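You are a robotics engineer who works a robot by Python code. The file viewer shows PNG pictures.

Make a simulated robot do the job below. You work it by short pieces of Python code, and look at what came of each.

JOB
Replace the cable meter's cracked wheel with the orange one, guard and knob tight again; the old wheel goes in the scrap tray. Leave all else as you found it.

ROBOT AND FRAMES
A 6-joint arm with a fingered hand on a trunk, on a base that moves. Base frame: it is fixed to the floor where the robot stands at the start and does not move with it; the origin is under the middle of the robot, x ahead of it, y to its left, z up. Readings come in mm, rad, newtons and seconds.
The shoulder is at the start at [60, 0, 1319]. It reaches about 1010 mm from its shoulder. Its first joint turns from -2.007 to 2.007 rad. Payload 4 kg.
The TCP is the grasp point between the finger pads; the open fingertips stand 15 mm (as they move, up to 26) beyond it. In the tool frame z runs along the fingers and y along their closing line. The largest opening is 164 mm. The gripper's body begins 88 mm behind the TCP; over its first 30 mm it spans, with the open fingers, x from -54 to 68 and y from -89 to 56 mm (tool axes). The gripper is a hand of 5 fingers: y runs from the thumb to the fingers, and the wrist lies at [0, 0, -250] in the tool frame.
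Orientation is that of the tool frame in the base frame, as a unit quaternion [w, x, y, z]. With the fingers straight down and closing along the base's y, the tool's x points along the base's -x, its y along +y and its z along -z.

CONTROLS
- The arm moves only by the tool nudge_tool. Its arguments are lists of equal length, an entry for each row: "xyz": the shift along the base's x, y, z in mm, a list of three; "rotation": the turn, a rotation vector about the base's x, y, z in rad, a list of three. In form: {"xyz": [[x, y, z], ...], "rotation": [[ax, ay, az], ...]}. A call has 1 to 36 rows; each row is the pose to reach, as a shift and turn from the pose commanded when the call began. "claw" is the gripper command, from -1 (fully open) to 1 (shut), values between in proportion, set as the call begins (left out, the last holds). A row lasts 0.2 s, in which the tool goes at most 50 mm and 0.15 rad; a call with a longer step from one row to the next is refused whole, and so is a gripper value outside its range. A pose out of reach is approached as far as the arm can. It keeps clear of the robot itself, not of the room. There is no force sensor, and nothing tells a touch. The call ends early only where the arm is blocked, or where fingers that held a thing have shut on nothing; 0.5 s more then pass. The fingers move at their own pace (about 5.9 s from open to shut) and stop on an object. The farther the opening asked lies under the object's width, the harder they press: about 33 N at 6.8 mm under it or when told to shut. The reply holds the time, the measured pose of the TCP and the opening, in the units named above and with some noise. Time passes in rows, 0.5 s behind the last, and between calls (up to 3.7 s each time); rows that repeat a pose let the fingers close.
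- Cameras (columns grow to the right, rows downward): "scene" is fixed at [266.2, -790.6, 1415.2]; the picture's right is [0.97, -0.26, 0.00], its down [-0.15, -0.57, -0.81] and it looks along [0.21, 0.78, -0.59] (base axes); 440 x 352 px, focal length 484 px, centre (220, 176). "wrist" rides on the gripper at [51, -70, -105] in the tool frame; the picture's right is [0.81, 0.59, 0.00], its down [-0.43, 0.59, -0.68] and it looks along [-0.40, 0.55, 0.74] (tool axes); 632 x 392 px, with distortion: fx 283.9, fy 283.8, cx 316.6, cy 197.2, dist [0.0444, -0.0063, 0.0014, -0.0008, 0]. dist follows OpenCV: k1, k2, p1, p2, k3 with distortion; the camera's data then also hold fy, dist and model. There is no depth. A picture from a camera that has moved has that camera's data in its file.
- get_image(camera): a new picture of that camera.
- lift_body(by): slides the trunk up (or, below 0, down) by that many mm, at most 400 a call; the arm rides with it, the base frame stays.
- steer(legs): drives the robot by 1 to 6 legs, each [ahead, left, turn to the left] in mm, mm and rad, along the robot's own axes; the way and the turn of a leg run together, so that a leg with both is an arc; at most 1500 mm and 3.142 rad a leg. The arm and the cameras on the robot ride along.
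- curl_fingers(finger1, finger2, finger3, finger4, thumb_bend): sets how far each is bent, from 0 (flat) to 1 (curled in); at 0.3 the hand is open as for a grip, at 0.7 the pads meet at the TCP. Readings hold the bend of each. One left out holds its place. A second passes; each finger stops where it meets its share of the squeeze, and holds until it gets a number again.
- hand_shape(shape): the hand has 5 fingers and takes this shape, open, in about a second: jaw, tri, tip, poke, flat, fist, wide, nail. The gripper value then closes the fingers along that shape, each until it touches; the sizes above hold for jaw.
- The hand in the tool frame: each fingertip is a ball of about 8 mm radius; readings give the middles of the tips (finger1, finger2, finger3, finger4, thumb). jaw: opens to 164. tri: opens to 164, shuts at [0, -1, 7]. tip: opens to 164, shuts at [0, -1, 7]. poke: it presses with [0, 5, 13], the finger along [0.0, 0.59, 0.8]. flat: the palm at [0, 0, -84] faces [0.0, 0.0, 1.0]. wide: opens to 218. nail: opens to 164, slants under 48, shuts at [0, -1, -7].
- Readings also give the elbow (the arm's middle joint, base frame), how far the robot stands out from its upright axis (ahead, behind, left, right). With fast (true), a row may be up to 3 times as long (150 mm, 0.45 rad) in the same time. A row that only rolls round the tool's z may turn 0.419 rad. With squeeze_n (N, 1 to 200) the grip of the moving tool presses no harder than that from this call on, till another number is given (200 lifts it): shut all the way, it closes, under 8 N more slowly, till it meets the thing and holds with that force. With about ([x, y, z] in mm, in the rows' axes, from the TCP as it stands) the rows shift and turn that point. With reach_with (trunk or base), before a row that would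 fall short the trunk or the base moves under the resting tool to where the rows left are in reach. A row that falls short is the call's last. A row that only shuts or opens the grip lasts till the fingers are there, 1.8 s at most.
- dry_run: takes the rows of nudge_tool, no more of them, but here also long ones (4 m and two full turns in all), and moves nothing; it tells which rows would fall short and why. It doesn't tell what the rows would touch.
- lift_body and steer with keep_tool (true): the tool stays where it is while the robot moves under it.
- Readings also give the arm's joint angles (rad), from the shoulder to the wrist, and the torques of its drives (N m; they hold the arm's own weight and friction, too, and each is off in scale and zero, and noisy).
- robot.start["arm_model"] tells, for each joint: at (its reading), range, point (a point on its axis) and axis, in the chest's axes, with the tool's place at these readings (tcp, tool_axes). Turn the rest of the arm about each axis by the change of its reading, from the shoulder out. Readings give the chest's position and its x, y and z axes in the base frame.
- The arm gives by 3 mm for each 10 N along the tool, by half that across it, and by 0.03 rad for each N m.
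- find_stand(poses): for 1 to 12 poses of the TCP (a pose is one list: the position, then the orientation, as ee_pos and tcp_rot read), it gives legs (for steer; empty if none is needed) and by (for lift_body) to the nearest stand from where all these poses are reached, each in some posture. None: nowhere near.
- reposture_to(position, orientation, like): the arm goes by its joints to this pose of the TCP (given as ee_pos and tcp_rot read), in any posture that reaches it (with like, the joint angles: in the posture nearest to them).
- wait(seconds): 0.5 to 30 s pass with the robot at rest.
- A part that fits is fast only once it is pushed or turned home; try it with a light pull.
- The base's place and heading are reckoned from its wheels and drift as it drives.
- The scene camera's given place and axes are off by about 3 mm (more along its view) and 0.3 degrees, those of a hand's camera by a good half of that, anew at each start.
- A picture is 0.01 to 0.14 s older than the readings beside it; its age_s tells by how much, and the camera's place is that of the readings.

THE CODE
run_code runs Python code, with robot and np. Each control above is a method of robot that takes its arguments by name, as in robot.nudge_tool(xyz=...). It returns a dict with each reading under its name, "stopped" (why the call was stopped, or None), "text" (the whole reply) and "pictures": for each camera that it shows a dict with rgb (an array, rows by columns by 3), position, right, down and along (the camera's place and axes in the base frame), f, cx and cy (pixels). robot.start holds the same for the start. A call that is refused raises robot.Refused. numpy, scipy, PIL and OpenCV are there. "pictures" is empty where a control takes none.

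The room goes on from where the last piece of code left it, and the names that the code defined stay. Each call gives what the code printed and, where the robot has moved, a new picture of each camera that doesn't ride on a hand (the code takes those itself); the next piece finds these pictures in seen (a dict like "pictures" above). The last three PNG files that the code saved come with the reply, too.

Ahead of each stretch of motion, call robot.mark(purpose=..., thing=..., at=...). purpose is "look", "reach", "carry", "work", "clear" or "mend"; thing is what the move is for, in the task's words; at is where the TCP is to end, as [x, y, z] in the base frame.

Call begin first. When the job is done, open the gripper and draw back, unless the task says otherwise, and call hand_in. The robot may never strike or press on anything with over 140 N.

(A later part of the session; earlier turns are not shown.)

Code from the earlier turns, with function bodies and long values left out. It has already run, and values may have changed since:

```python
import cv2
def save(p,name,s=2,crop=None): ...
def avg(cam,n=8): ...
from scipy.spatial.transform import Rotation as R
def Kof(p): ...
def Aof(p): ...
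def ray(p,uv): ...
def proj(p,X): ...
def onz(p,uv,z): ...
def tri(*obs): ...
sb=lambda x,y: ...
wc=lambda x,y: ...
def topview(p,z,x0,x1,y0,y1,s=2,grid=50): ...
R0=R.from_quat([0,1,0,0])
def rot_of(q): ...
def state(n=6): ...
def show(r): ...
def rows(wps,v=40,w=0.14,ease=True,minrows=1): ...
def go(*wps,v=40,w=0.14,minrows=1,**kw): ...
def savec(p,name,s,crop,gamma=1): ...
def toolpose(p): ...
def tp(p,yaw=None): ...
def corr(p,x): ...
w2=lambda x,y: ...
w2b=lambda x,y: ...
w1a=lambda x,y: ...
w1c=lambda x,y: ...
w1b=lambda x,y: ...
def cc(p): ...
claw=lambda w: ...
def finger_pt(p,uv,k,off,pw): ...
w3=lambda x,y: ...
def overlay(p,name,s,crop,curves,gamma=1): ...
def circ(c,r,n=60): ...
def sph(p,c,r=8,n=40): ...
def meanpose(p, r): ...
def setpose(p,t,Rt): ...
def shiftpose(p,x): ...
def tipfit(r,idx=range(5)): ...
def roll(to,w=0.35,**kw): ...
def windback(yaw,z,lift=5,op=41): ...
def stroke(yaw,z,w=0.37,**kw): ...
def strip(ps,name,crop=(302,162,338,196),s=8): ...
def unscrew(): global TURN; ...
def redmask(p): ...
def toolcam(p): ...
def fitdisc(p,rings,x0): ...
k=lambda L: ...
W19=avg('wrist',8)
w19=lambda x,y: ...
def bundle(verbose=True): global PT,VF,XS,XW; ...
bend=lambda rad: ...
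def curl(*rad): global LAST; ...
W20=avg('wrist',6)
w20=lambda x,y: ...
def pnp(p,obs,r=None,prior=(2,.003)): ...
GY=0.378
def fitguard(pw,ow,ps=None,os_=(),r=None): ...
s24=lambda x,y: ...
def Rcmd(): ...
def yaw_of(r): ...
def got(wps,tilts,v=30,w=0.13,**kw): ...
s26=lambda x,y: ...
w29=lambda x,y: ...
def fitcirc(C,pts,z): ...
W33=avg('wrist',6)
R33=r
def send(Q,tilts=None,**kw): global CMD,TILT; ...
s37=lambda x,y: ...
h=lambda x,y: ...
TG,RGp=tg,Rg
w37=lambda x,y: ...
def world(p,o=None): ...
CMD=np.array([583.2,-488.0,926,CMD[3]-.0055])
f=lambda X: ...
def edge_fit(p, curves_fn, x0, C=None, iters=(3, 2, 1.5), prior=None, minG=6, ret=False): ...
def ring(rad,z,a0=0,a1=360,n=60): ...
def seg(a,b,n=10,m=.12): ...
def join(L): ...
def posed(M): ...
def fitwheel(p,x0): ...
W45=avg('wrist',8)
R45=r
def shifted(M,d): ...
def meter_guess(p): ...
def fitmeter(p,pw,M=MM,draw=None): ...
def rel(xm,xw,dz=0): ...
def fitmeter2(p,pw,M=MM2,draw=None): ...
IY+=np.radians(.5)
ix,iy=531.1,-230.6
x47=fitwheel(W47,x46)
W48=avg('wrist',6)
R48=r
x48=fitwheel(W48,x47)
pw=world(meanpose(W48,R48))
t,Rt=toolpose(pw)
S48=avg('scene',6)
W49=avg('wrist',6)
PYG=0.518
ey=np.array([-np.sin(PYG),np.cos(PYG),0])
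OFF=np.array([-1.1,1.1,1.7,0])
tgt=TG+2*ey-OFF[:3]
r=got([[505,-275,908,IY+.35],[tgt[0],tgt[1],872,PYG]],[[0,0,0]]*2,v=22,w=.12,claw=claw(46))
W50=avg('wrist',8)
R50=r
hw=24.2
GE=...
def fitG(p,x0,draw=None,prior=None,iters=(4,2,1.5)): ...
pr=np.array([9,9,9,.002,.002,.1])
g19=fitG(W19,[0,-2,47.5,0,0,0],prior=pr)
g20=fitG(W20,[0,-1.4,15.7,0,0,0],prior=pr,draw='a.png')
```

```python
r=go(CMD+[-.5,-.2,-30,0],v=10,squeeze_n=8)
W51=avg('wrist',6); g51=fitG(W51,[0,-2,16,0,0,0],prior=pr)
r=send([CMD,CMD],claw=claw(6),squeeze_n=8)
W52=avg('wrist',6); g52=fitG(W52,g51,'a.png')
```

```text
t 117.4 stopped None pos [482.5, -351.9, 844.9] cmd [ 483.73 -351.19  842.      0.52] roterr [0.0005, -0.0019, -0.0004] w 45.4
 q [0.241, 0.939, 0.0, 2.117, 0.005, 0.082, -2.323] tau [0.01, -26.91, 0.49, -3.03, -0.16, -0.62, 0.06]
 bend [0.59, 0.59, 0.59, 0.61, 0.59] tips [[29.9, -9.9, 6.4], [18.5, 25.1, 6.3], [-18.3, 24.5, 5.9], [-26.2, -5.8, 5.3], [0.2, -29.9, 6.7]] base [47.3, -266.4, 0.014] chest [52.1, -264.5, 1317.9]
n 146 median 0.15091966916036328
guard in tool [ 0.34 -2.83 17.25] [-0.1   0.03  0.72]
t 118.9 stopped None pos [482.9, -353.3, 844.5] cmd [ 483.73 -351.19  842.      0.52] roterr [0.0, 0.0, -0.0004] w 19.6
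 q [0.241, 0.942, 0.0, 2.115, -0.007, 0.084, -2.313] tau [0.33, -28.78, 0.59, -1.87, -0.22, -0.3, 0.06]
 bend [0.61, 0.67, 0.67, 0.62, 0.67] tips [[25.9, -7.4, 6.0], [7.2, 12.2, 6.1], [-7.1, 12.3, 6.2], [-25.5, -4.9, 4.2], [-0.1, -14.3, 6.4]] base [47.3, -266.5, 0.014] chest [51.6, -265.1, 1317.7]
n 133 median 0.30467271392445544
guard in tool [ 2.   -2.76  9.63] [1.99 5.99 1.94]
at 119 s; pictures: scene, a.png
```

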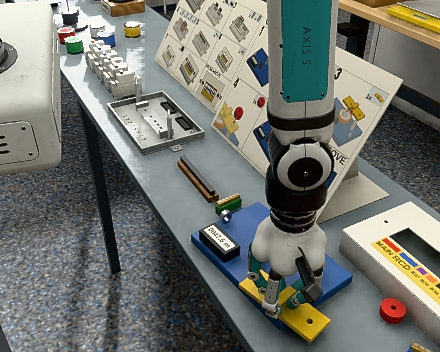

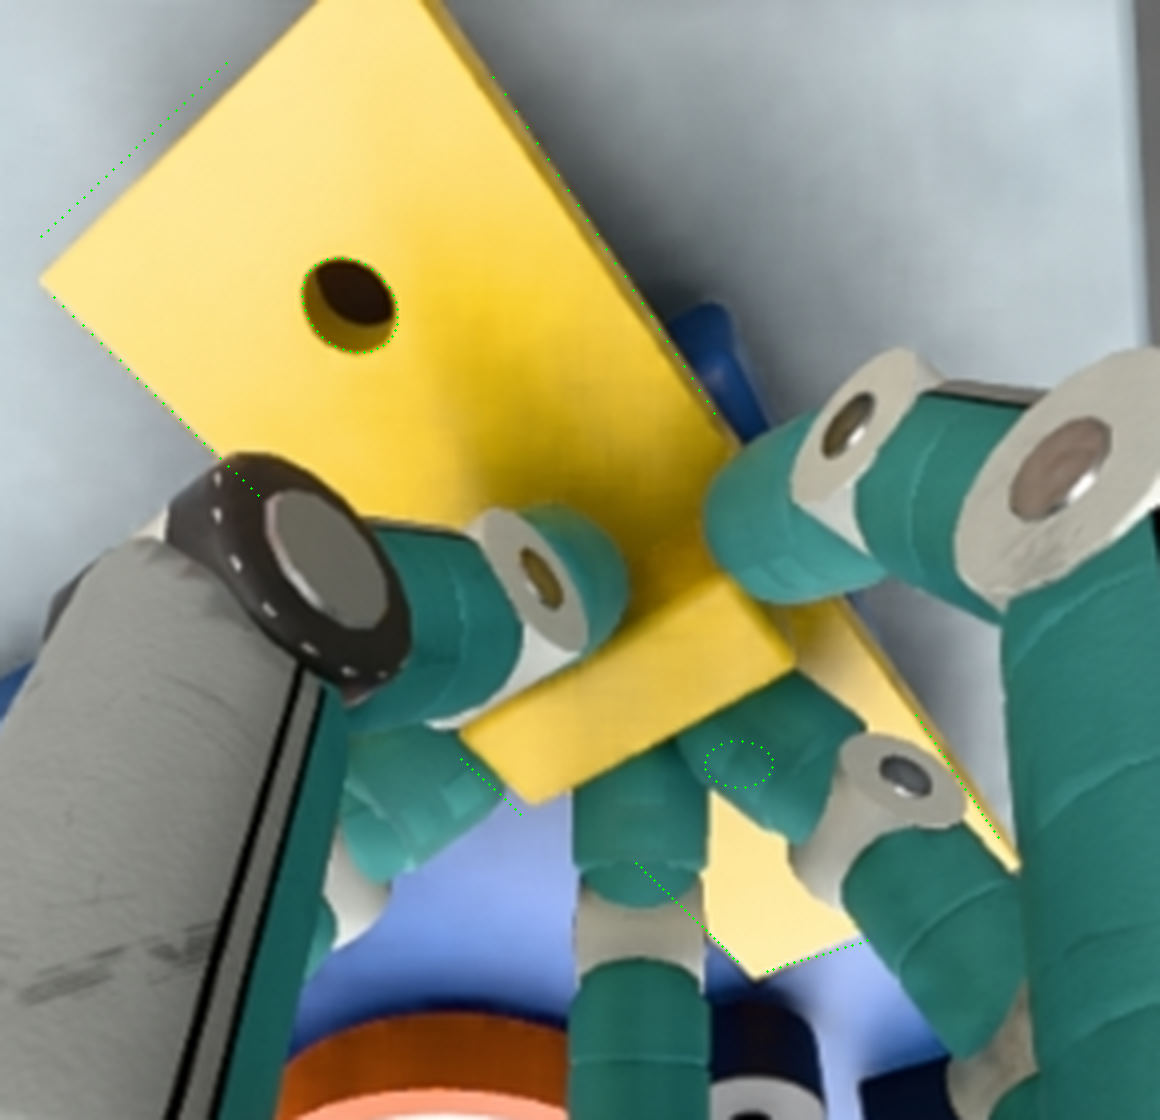

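```python
GE=join([seg((-hw,-69.3,0),(-hw,-42,0),25),seg((-hw,-69.3,0),(10,-69.3,0),30),seg((hw,-60,6.2),(hw,-15,6.2),25),seg((-hw,52,0),(-hw,71.9,0),15),seg((-hw,71.9,0),(0,71.9,0),15),seg((hw,18,6.2),(hw,62,6.2),20),
  shifted(ring(4.8,0,n=40),[0,-49.2,0]),seg((-19.6,-1,-15.6),(-19.6,7.5,-15.6),8),seg((19.6,-7.5,-15.6),(19.6,7.5,-15.6),10),seg((8,-7.5,-15.6),(19.6,-7.5,-15.6),8)])
g20=fitG(W20,g20,prior=pr)
g52=fitG(W52,[0,-1.3,16.2,0,0,0],prior=np.array([9,9,9,.01,.01,.1]))
robot.mark(purpose='carry',thing='guard',at=[539,-251,885])
r=send([CMD+[0,0,dz,0] for dz in (2,6,11)])
W53=avg('wrist',6); R53=r; g53=fitG(W53,g52,'a.png',iters=(6,3,2,1.5))
```

```text
n 147 median 0.08803498222150051
guard in tool [ 0.43 -1.18 15.73] [ 0.09 -0.55 -0.15]
n 180 median 0.10810202166209965
guard in tool [-0.32 -1.23 15.82] [-0.17  0.65  0.53]
t 120.0 stopped None pos [484.9, -353.6, 855.8] cmd [ 483.73 -351.19  853.      0.52] roterr [0.0009, 0.0044, -0.0043] w 19.4
 q [0.241, 0.911, 0.0, 2.129, -0.007, 0.103, -2.311] tau [-0.37, -29.03, 0.61, -1.86, -0.08, 0.09, -0.06]
 bend [0.61, 0.68, 0.67, 0.62, 0.67] tips [[25.9, -7.4, 6.0], [8.0, 11.4, 6.1], [-6.9, 11.6, 6.3], [-26.0, -5.4, 5.5], [-0.1, -14.3, 6.4]] base [47.3, -266.5, 0.014] chest [51.9, -265.4, 1317.7]
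n 179 median 0.10771100595520273
guard in tool [-0.26 -1.42 16.  ] [-1.97  1.12  0.81]
at 120 s; pictures: scene, a.png
```

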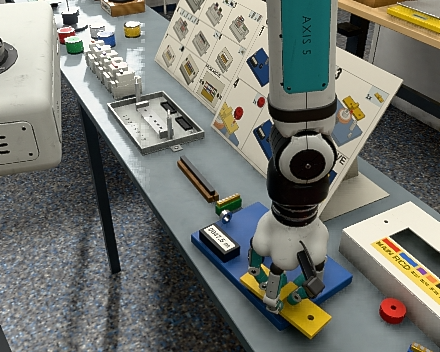

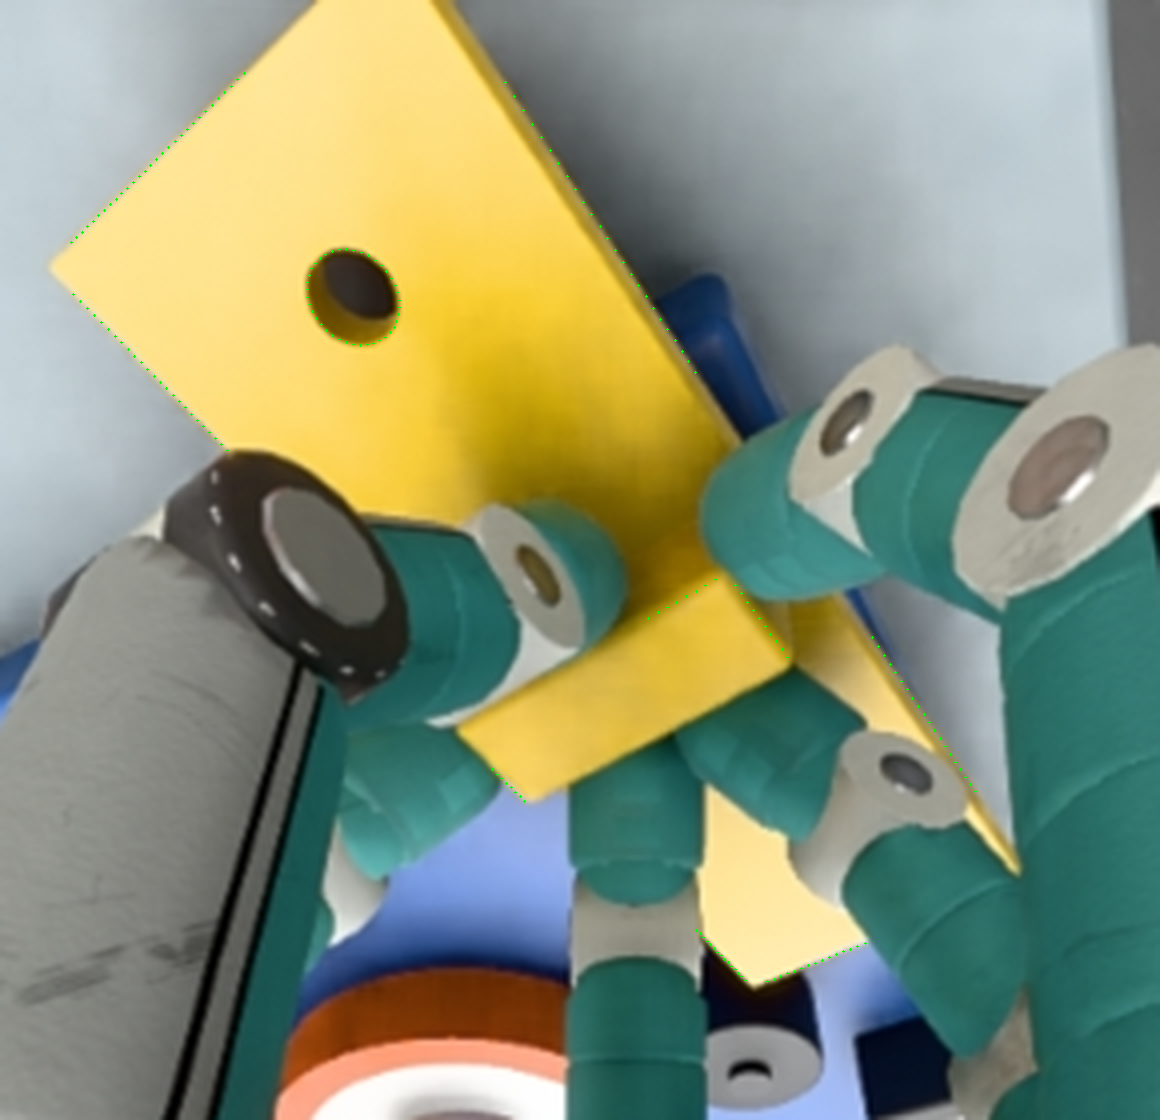

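```python
gy_=GY+np.radians(.8)
r=got([[486,-348,890,PYG-.02],[505,-305,924,GY+.07],[540.1,-251.6,916,gy_]],[[0,0,0]]*3,v=[20,25,18])
W54=avg('wrist',8); R54=r; S54=avg('scene',8); g54=fitG(W54,g53,'a.png',iters=(6,3,2,1.5)); savec(W54,'b.png',2,None,1.2); save(S54,'c.png',8,(230,160,360,300)); print(tp(world(meanpose(W54,R54))))
```

```text
t 122.3 stopped None pos [538.9, -253.1, 916.6] cmd [ 540.1  -251.6   916.      0.39] roterr [-0.0031, 0.0055, -0.0015] w 20.3
 q [-0.019, 0.775, 0.0, 2.075, -0.01, 0.297, -1.922] tau [-0.62, -28.73, 0.49, -3.56, -0.06, -0.02, -0.02]
 bend [0.61, 0.67, 0.68, 0.62, 0.67] tips [[25.9, -7.4, 6.0], [8.3, 11.3, 5.8], [-8.1, 11.1, 6.9], [-25.5, -5.6, 5.6], [0.3, -15.9, 7.3]] base [47.3, -266.5, 0.014] chest [52.1, -264.6, 1317.7]
n 185 median 0.11193886295238104
guard in tool [-0.34 -1.45 15.87] [-2.5   0.32 -0.12]
(array([ 538.08, -250.94,  916.06]), [-0.0036, 0.0063, -0.0025])
at 122 s; pictures: scene, a.png, b.png, c.png
```

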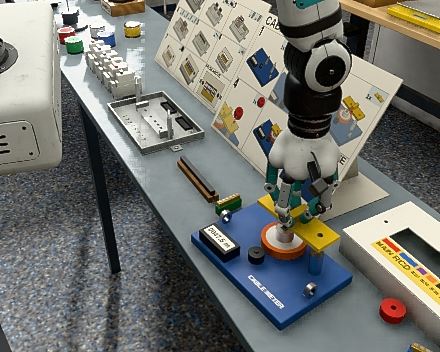

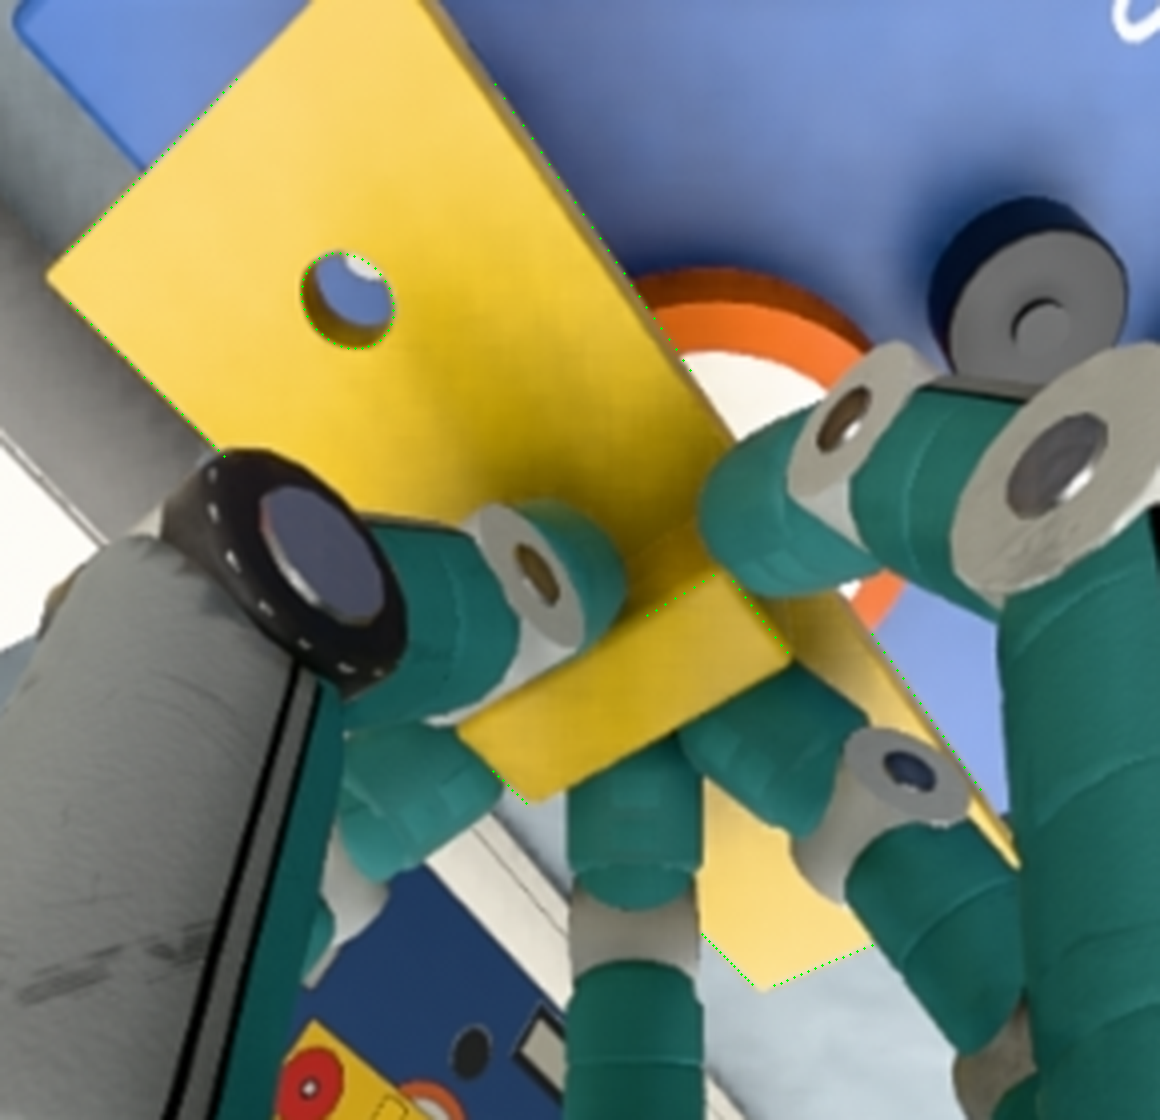

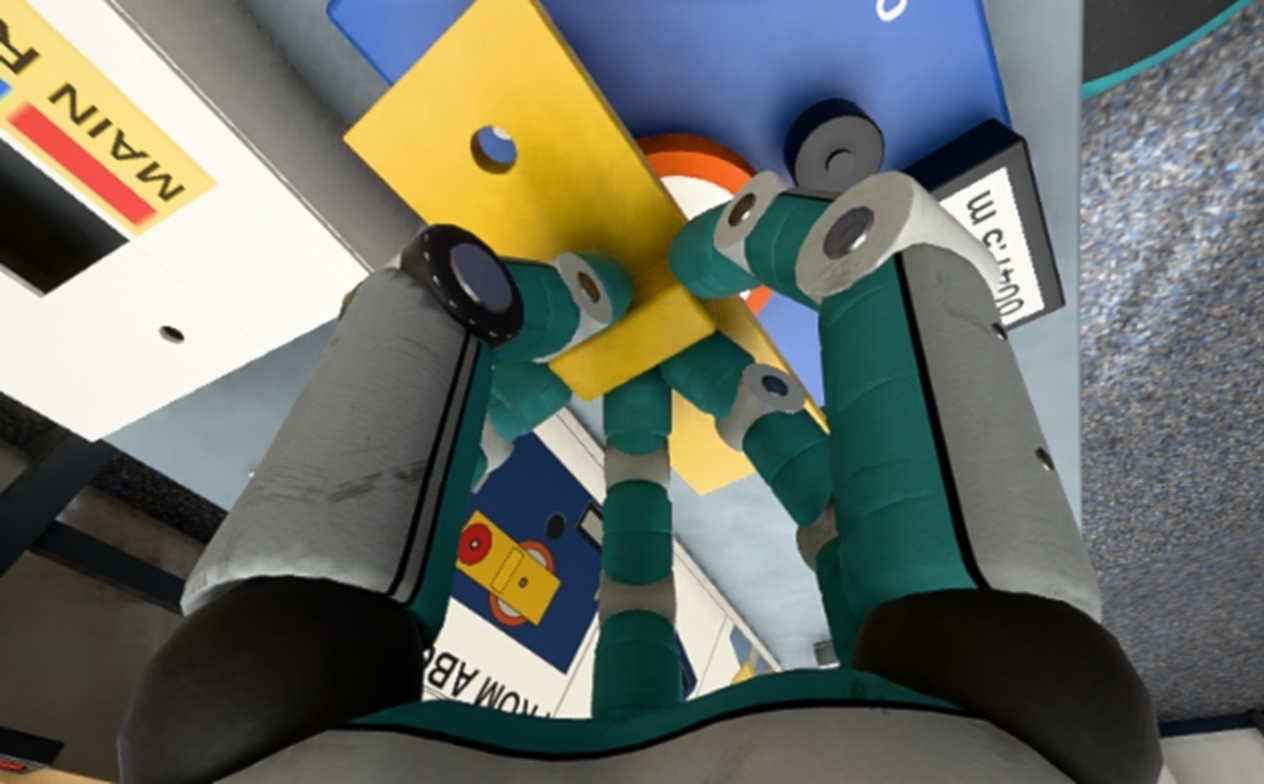

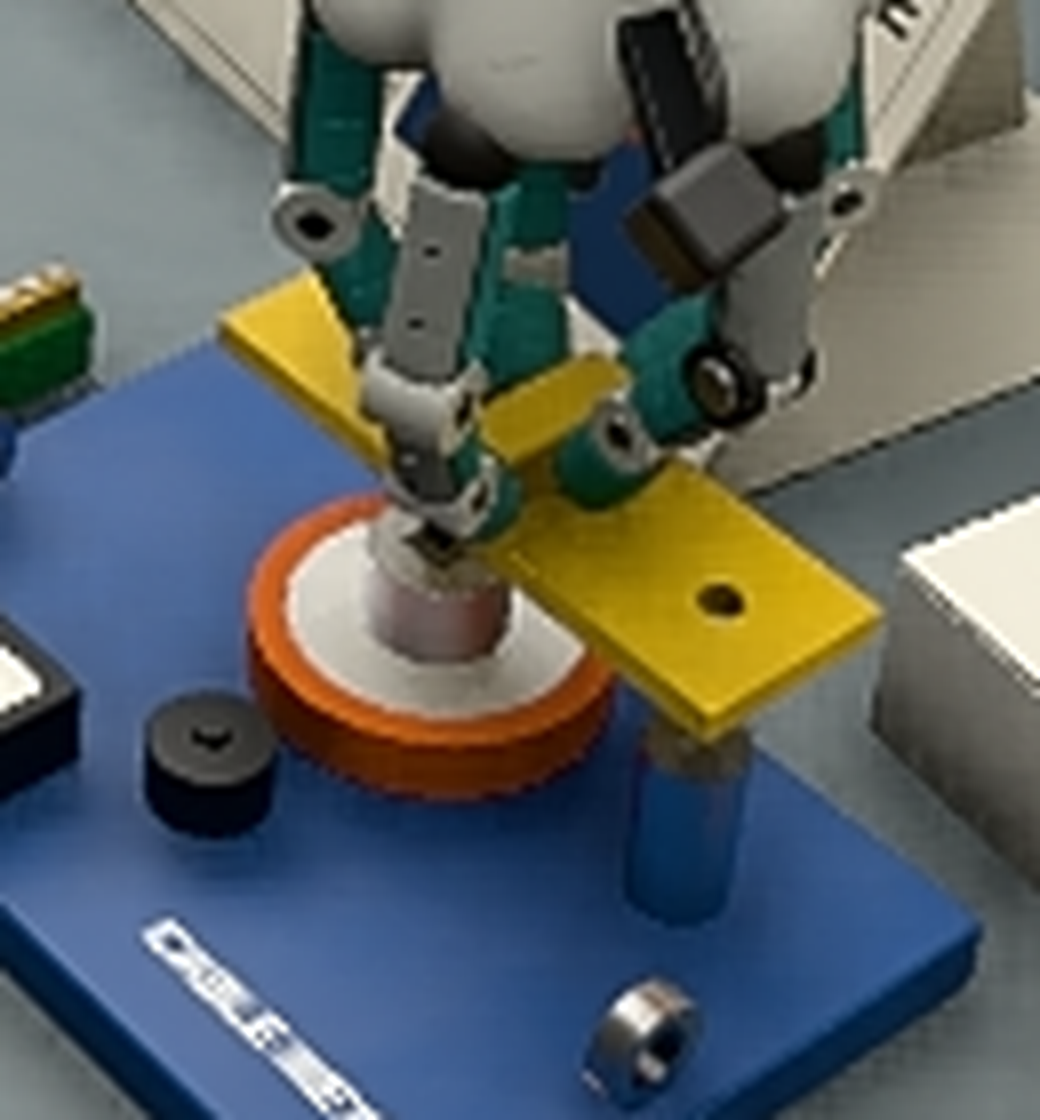

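```python
def match(pa,pb,u,hwin=7,search=8):
    ga=[cv2.GaussianBlur(p['rgb'].astype(np.float32),(0,0),.6) for p in (pa,pb)]; x,y=int(u[0]),int(u[1]); k=6
    up=lambda a:cv2.resize(a,None,fx=k,fy=k,interpolation=cv2.INTER_CUBIC)
    y0=max(0,y-hwin); ys=max(0,y0-search)
    T=up(ga[0][y0:y+hwin,x-hwin:x+hwin]); I=up(ga[1][ys:y+hwin+search,x-hwin-search:x+hwin+search])
    m=cv2.matchTemplate(I,T,cv2.TM_CCOEFF_NORMED); _,v,_,l=cv2.minMaxLoc(m)
    return np.array(u)+[l[0]/k-search,l[1]/k-(y0-ys)],v
C19=cc(VF['W19']); obs=[]
for u,z in [((169,14),819.5),((447,9),819.6),((417,54),822),((514,70.5),842),((535,154),842),((500,62),820),((90,168.5),850),((111,94),850),((28,149),850),((53,222),850),((280,263.5),None),((240,272.5),None)]:
    if z is None:
        o,v=ray(C19,u); n=np.array([np.cos(.243)*np.cos(.56),np.sin(.243)*np.cos(.56),-np.sin(.56)]); X=o+v*((np.array([615,-178,804])-o)@n)/(v@n)
    else: X=onz(C19,u,z)
    u2,v=match(W19,W54,u,5 if u[1]<12 else 7); print(u,(u2-u).round(2),round(v,3))
    if v>.9: obs.append((X,u2))
q54=pnp(world(meanpose(W54,R54)),obs); t,Rt=toolpose(q54)
def gworld(q,g,P):
    t,Rt=toolpose(q); return t+Rt.apply(posed((np.array(P,float),np.array(P,float)))(g)[0])
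g19=fitG(W19,g19,prior=pr); HP=[[0,-49.2,6],[0,25.9,6]]
print('target',gworld(VF['W19'],g19,HP),gworld(VF['W20'],g20,HP)); print('now',gworld(q54,g54,HP)); print('stud',PT['stud'],proj(cc(q54),PT['stud'])*4-[640,0])
```

```text
(169, 14) [-2.5 -3.5] 0.986
(447, 9) [-1.   -1.17] 0.996
(417, 54) [-1.33 -1.33] 0.995
(514, 70.5) [-1.83 -0.67] 0.997
(535, 154) [-3.   -0.67] 0.998
(500, 62) [-2.   -0.67] 0.997
(90, 168.5) [-4.67 -1.67] 0.995
(111, 94) [-3.83 -3.17] 0.999
(28, 149) [-6.5  -2.17] 0.997
(53, 222) [-6. -1.] 0.999
(280, 263.5) [-2.33 -0.67] 0.993
(240, 272.5) [-2.5 -0.5] 0.975
pnp (array([ 538.71, -250.29,  916.18]), [-0.0028, 0.0066, -0.0052]) rms 0.09550129967553637
n 156 median 0.07228386457398225
guard in tool [-0.55 -0.74 47.52] [-0.16  0.1  -0.06]
target [[ 557.62 -297.84  862.7 ]
 [ 529.86 -228.06  862.51]] [[ 557.24 -297.85  863.23]
 [ 529.59 -228.02  862.86]]
now [[ 557.91 -296.83  892.18]
 [ 529.5  -227.39  895.44]]
stud [ 556.87 -298.56  886.59] [[370.42 248.54]]
at 122 s; pictures: none, as the robot has not moved
```

```python
gx,gy=540.05,-252.4; gy_-=np.radians(.6)
r=send([[gx,gy,z,gy_] for z in (915,912.5,910,907,903,899)])
W55=avg('wrist',6); R55=r; g55=fitG(W55,g54,'a.png'); pw=world(meanpose(W55,R55)); print(tp(pw)); print(gworld(pw,g55,HP))
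```

```text
t 123.8 stopped None pos [538.7, -253.7, 899.7] cmd [ 540.05 -252.4   899.      0.38] roterr [-0.0059, -0.0011, -0.0012] w 19.6
 q [-0.019, 0.819, 0.0, 2.061, -0.023, 0.26, -1.902] tau [-0.52, -30.92, 0.79, -2.99, -0.03, 0.01, -0.07]
 bend [0.61, 0.67, 0.67, 0.62, 0.67] tips [[24.1, -8.1, 5.4], [8.3, 11.8, 6.9], [-7.9, 11.6, 6.6], [-25.4, -4.3, 5.1], [-0.6, -15.2, 7.5]] base [47.3, -266.5, 0.014] chest [54.0, -264.4, 1317.4]
n 177 median 0.11128570349917909
guard in tool [-0.5  -1.65 16.5 ] [-0.45 -0.87 -0.51]
(array([ 537.93, -251.6 ,  899.63]), [-0.0068, -0.0004, -0.003])
[[ 557.67 -298.58  877.07]
 [ 529.29 -229.05  877.17]]
at 124 s; pictures: scene, a.png
```

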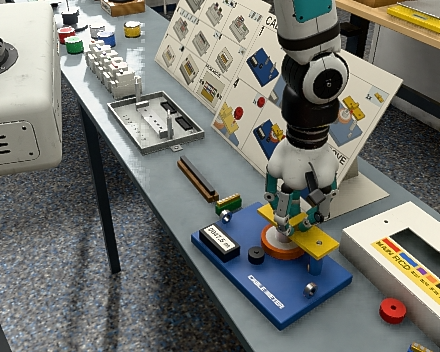

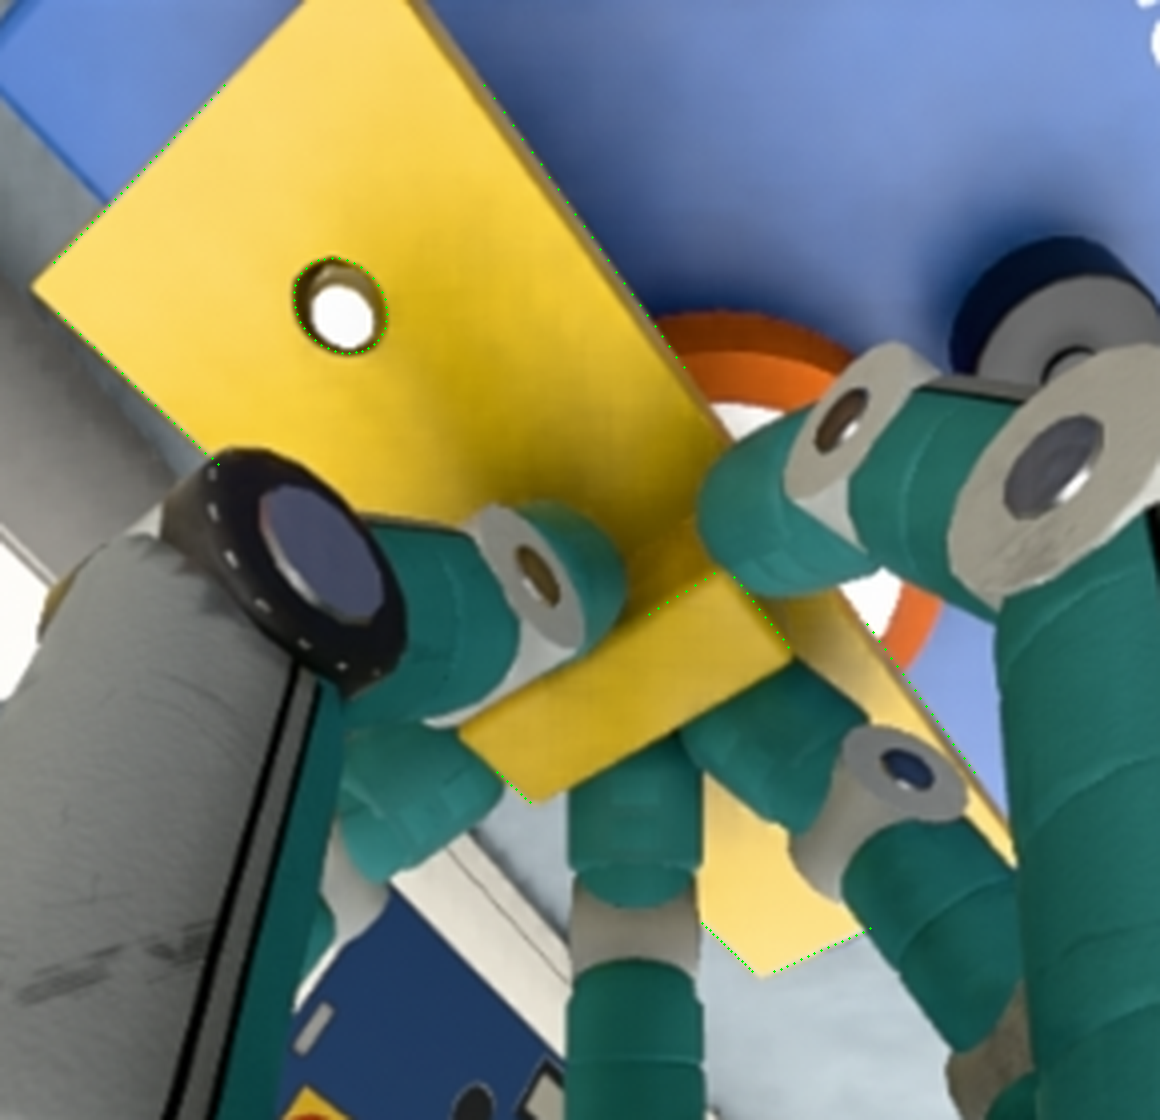

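```python
gx+=.2; gy+=.5
r=send([[gx,gy,z,gy_] for z in (897,894.5,892,889,886,884,883)])
W56=avg('wrist',6); R56=r; g56=fitG(W56,g55,'a.png'); pw=world(meanpose(W56,R56)); print(tp(pw)); print(gworld(pw,g56,HP))
S56=avg('scene',6); save(S56,'c.png',7,(180,190,370,352))
```

```text
t 125.4 stopped None pos [540.3, -253.5, 886.4] cmd [ 540.25 -251.9   883.      0.38] roterr [-0.0059, -0.0011, -0.0012] w 19.6
 q [-0.021, 0.86, 0.0, 2.039, -0.026, 0.239, -1.897] tau [-0.3, -27.22, 0.33, -2.68, -0.27, 0.03, -0.01]
 bend [0.61, 0.67, 0.67, 0.62, 0.67] tips [[24.1, -8.1, 5.4], [8.3, 11.8, 6.9], [-7.8, 11.3, 5.7], [-25.3, -5.6, 5.5], [0.1, -16.7, 7.2]] base [47.3, -266.5, 0.014] chest [53.6, -264.4, 1317.5]
n 175 median 0.09189050268258736
guard in tool [-0.46 -1.93 16.4 ] [-0.51 -0.57  0.26]
(array([ 539.02, -250.94,  885.53]), [-0.0068, -0.0008, -0.0025])
[[ 558.21 -298.44  863.04]
 [ 530.75 -228.54  863.21]]
at 125 s; pictures: scene, a.png, c.png
```

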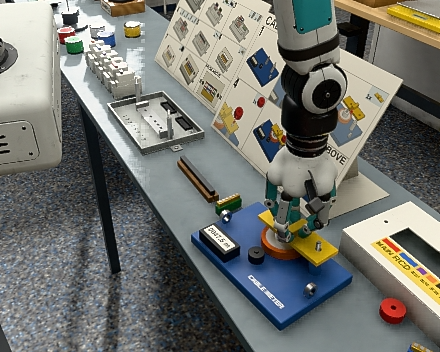

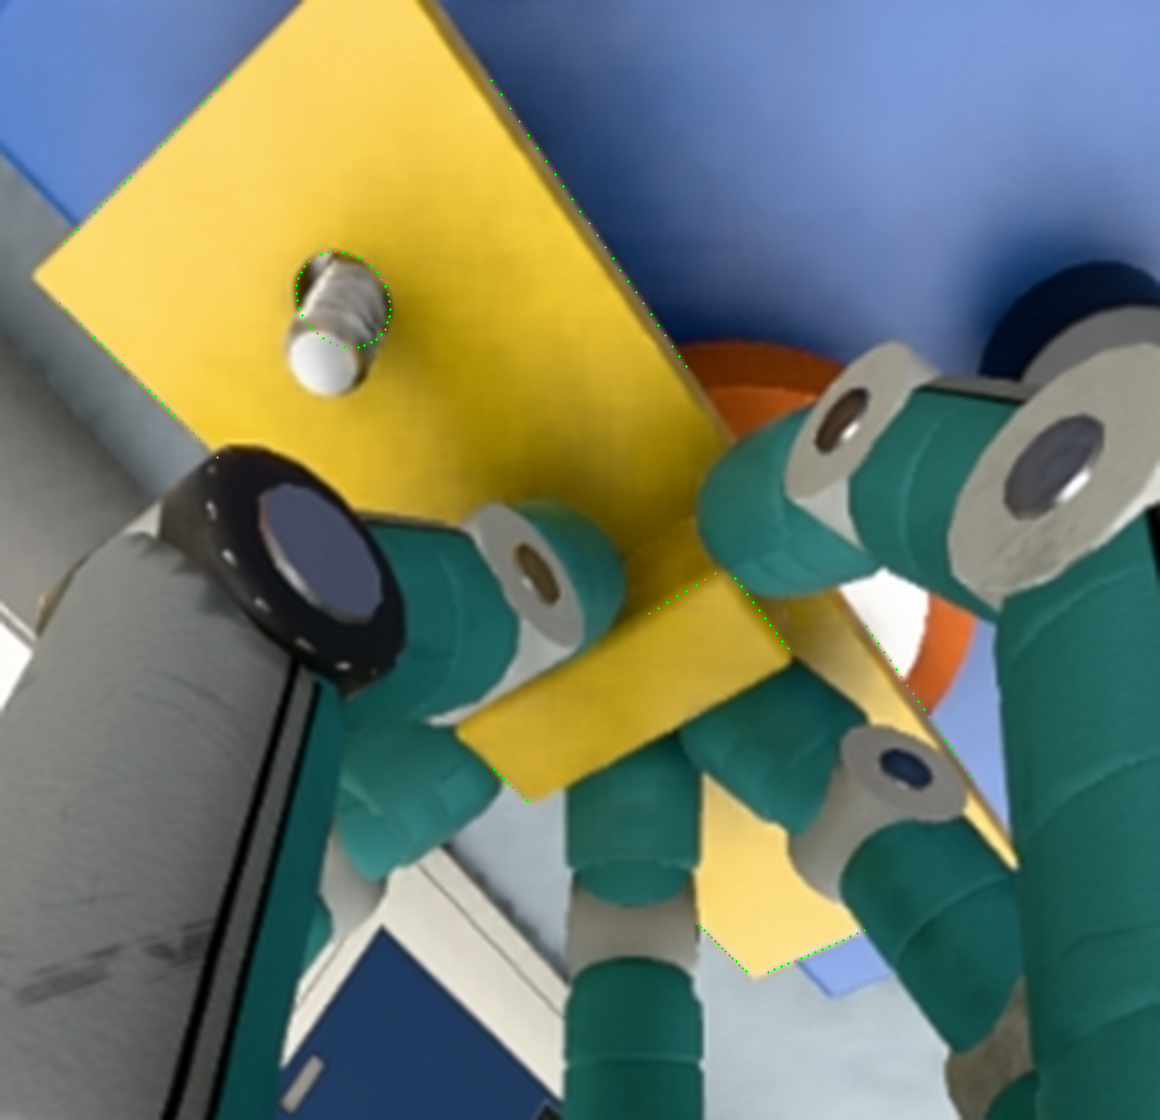

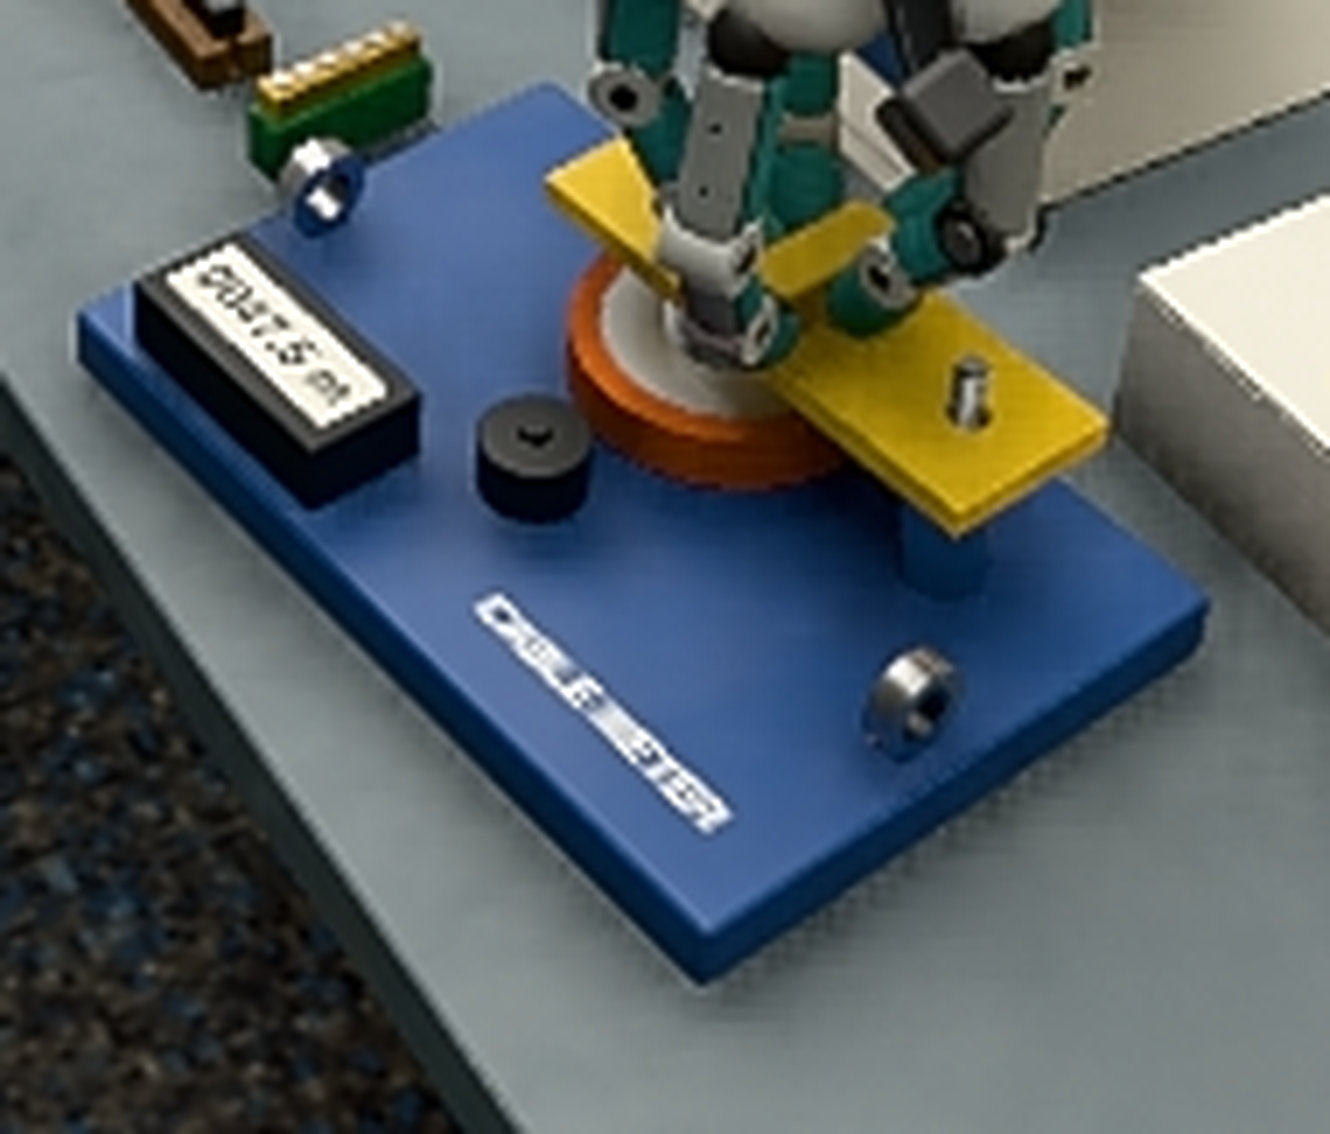

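```python
robot.mark(purpose='clear',thing='guard',at=[539,-251,917])
r=send([[gx,gy,z,gy_] for z in (884.3,884.5,884.5,884.5,885,889,899,910,916)],claw=claw(44))
W57=avg('wrist',8); R57=r; S57=avg('scene',8); savec(W57,'a.png',4,(160,0,450,280),1.3); g57=fitG(W57,g19); pw=world(meanpose(W57,R57)); print(gworld(pw,g57,HP))
save(S57,'c.png',12,(360,280,440,345))
```

```text
t 127.7 stopped None pos [539.7, -254.0, 917.2] cmd [ 540.25 -251.9   916.      0.38] roterr [-0.0059, -0.0011, -0.0012] w 44.4
 q [-0.021, 0.77, 0.0, 2.08, -0.021, 0.288, -1.902] tau [-0.08, -27.57, 0.85, -3.73, -0.13, 0.13, -0.03]
 bend [0.59, 0.59, 0.59, 0.58, 0.59] tips [[29.0, -9.6, 6.1], [17.9, 24.6, 7.5], [-16.9, 24.0, 6.2], [-31.1, -9.9, 5.5], [-0.6, -30.2, 6.6]] base [47.3, -266.5, 0.014] chest [53.6, -264.4, 1317.4]
n 157 median 0.060489484552469504
guard in tool [-1.05 -2.29 49.03] [-0.49 -0.27  0.28]
[[ 558.93 -299.17  862.71]
 [ 531.4  -229.3   862.87]]
at 128 s; pictures: scene, a.png, c.png
```

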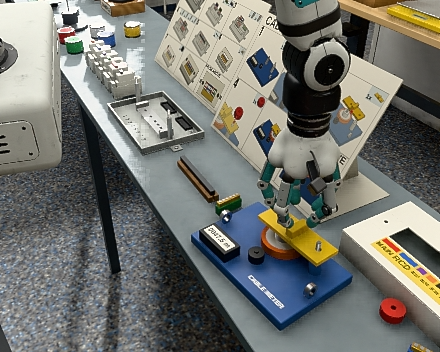

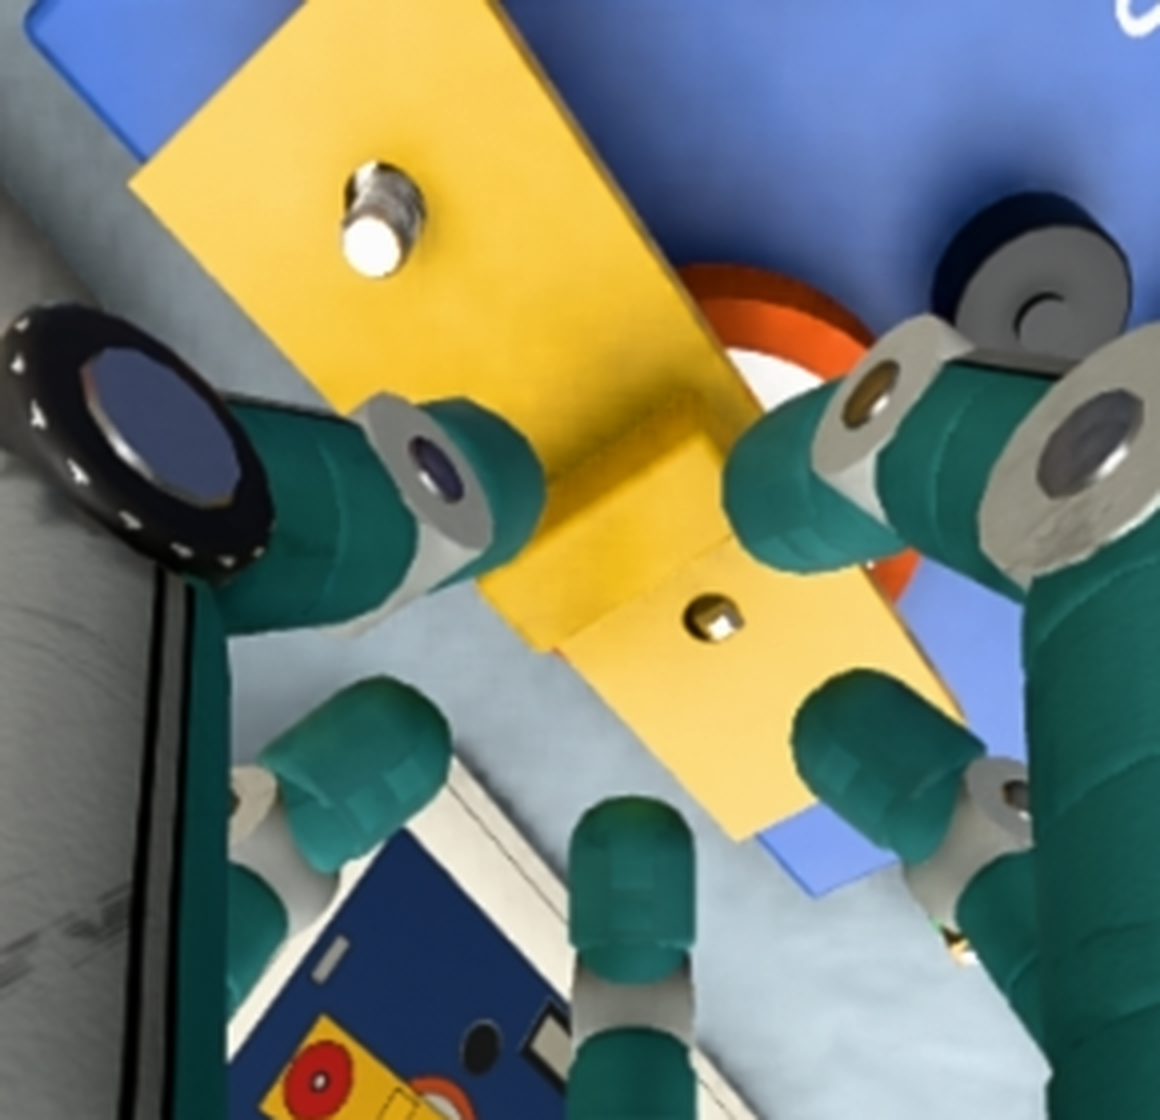

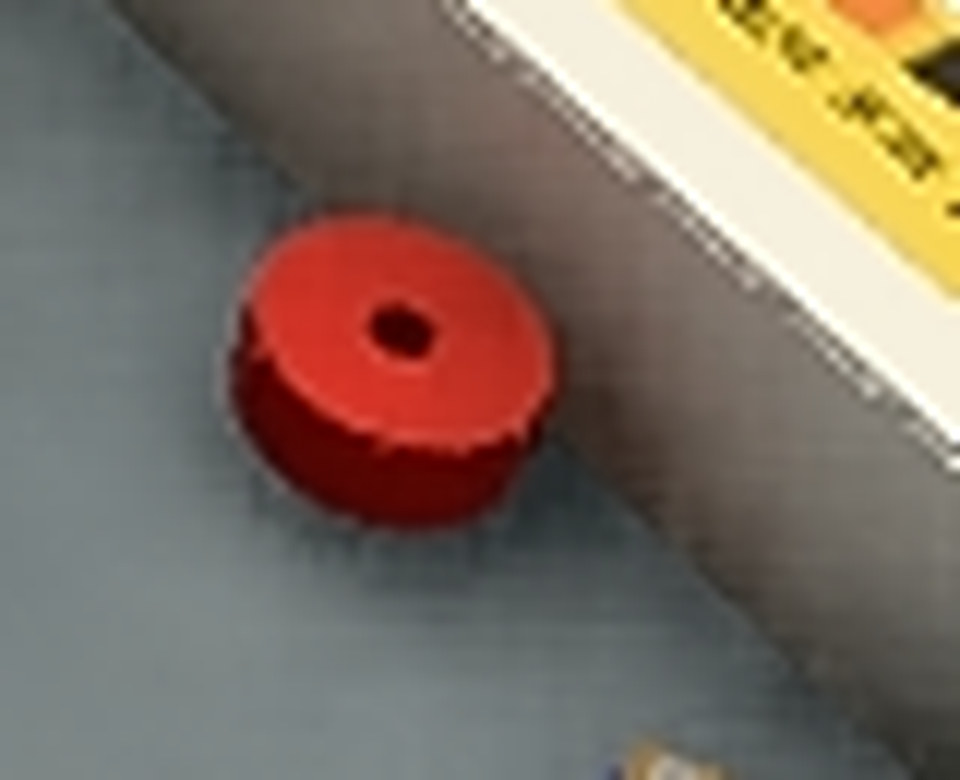

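```python
Sc=cc(S57); s57=lambda x,y:np.array([360+x/12,280+y/12])
K,e=tri((Sc,s57(401,330)),(cc(world(meanpose(W45,R45))),h(67,270)),(cc(world(meanpose(W50,R50))),h(9,135)),(cc(meanpose(W33,R33)),h(35,278))); print(K,e)
NW=np.array([np.cos(np.radians(13.8)),np.sin(np.radians(13.8)),0]); LW=np.array([-NW[1],NW[0],0])
for u in [(130,25),(290,190),(630,500),(880,755)]: X=onz(Sc,s57(*u),803.5)-K; print('foot',X@NW,X@LW)
for z in (849,852):
    for u in [(440,0),(945,470)]: X=onz(Sc,s57(*u),z)-K; print('top',z,X@NW,X@LW)
KYAW=np.radians(31.8); TH=np.radians(14); TLK=-TH*LW
print(R.from_rotvec(TLK).apply([0,0,1]))
```

```text
[ 641.57 -398.98  821.52] [array([0.1, 0.2]), array([1.3, 0.2]), array([0.3, 0.9]), array([-1.7, -0.3])]
foot 19.619233957278684 65.22556989467817
foot 18.145859309905557 33.31748959161479
foot 19.94401427173326 -24.250495527386526
foot 18.149121218631453 -65.5713166369888
top 849 21.591087220440293 22.826631233821743
top 849 19.97574216715918 -58.82149272517869
top 852 19.05277100217255 21.16440709315714
top 852 17.44601123432236 -60.04977091252973
[-0.23 -0.06  0.97]
at 128 s; pictures: none, as the robot has not moved
```

```python
K=np.array([641.0,-399.5,822.5])
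Rk=R.from_rotvec(TLK)*R.from_rotvec([0,0,KYAW])*R0
tcpk=np.r_[K[:2],818.3]-6*NW-Rk.apply([0,0,7])
robot.mark(purpose='mend',thing='knob',at=tcpk.round().tolist())
r=robot.curl_fingers(finger1=bend(23),finger2=bend(23),finger3=bend(31),finger4=0.0,thumb_bend=bend(31)); show(r)
hov=tcpk+[0,0,36]-8*NW-OFF[:3]
r=got([[585,-335,915,.45],np.r_[hov,KYAW]],[TLK*.6,TLK],v=[30,22])
W58=avg('wrist',8); R58=r; S58=avg('scene',6); savec(W58,'a.png',2,None,1.0); save(S58,'c.png',6,(300,180,440,352)); print(toolpose(world(meanpose(W58,R58)))[0])
```

```text
t 129.0 stopped None pos [539.5, -253.9, 917.3] cmd [ 540.25 -251.9   916.      0.38] roterr [-0.0059, -0.0011, -0.0012] w 19.0
 q [-0.021, 0.77, 0.0, 2.082, -0.021, 0.288, -1.902] tau [-0.39, -28.41, 0.47, -3.12, -0.11, 0.04, -0.04]
 bend [0.62, 0.62, 0.58, 0.49, 0.59] tips [[22.1, -7.6, 6.9], [15.0, 20.3, 6.5], [-19.3, 26.2, 7.4], [-47.7, -16.0, 9.4], [-0.1, -31.9, 7.5]] base [47.3, -266.5, 0.014] chest [53.6, -264.4, 1317.4]
t 132.0 stopped None pos [626.4, -399.7, 871.3] cmd [ 626.86 -404.34  859.39    0.56] roterr [-0.0128, 0.0271, -0.018] w 19.0
 q [0.312, 0.974, 0.0, 1.834, 0.63, 0.175, -3.025] tau [-0.4, -32.5, 0.42, -4.17, -0.15, -0.05, -0.03]
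 bend [0.62, 0.62, 0.58, 0.18, 0.58] tips [[22.1, -7.6, 6.9], [15.0, 20.3, 6.5], [-19.3, 26.2, 7.4], [-100.1, -32.4, -1.7], [-0.1, -31.9, 7.5]] base [47.3, -266.5, 0.014] chest [53.6, -265.5, 1319.1]
[ 624.84 -397.79  871.02]
at 132 s; pictures: scene, a.png, c.png
```

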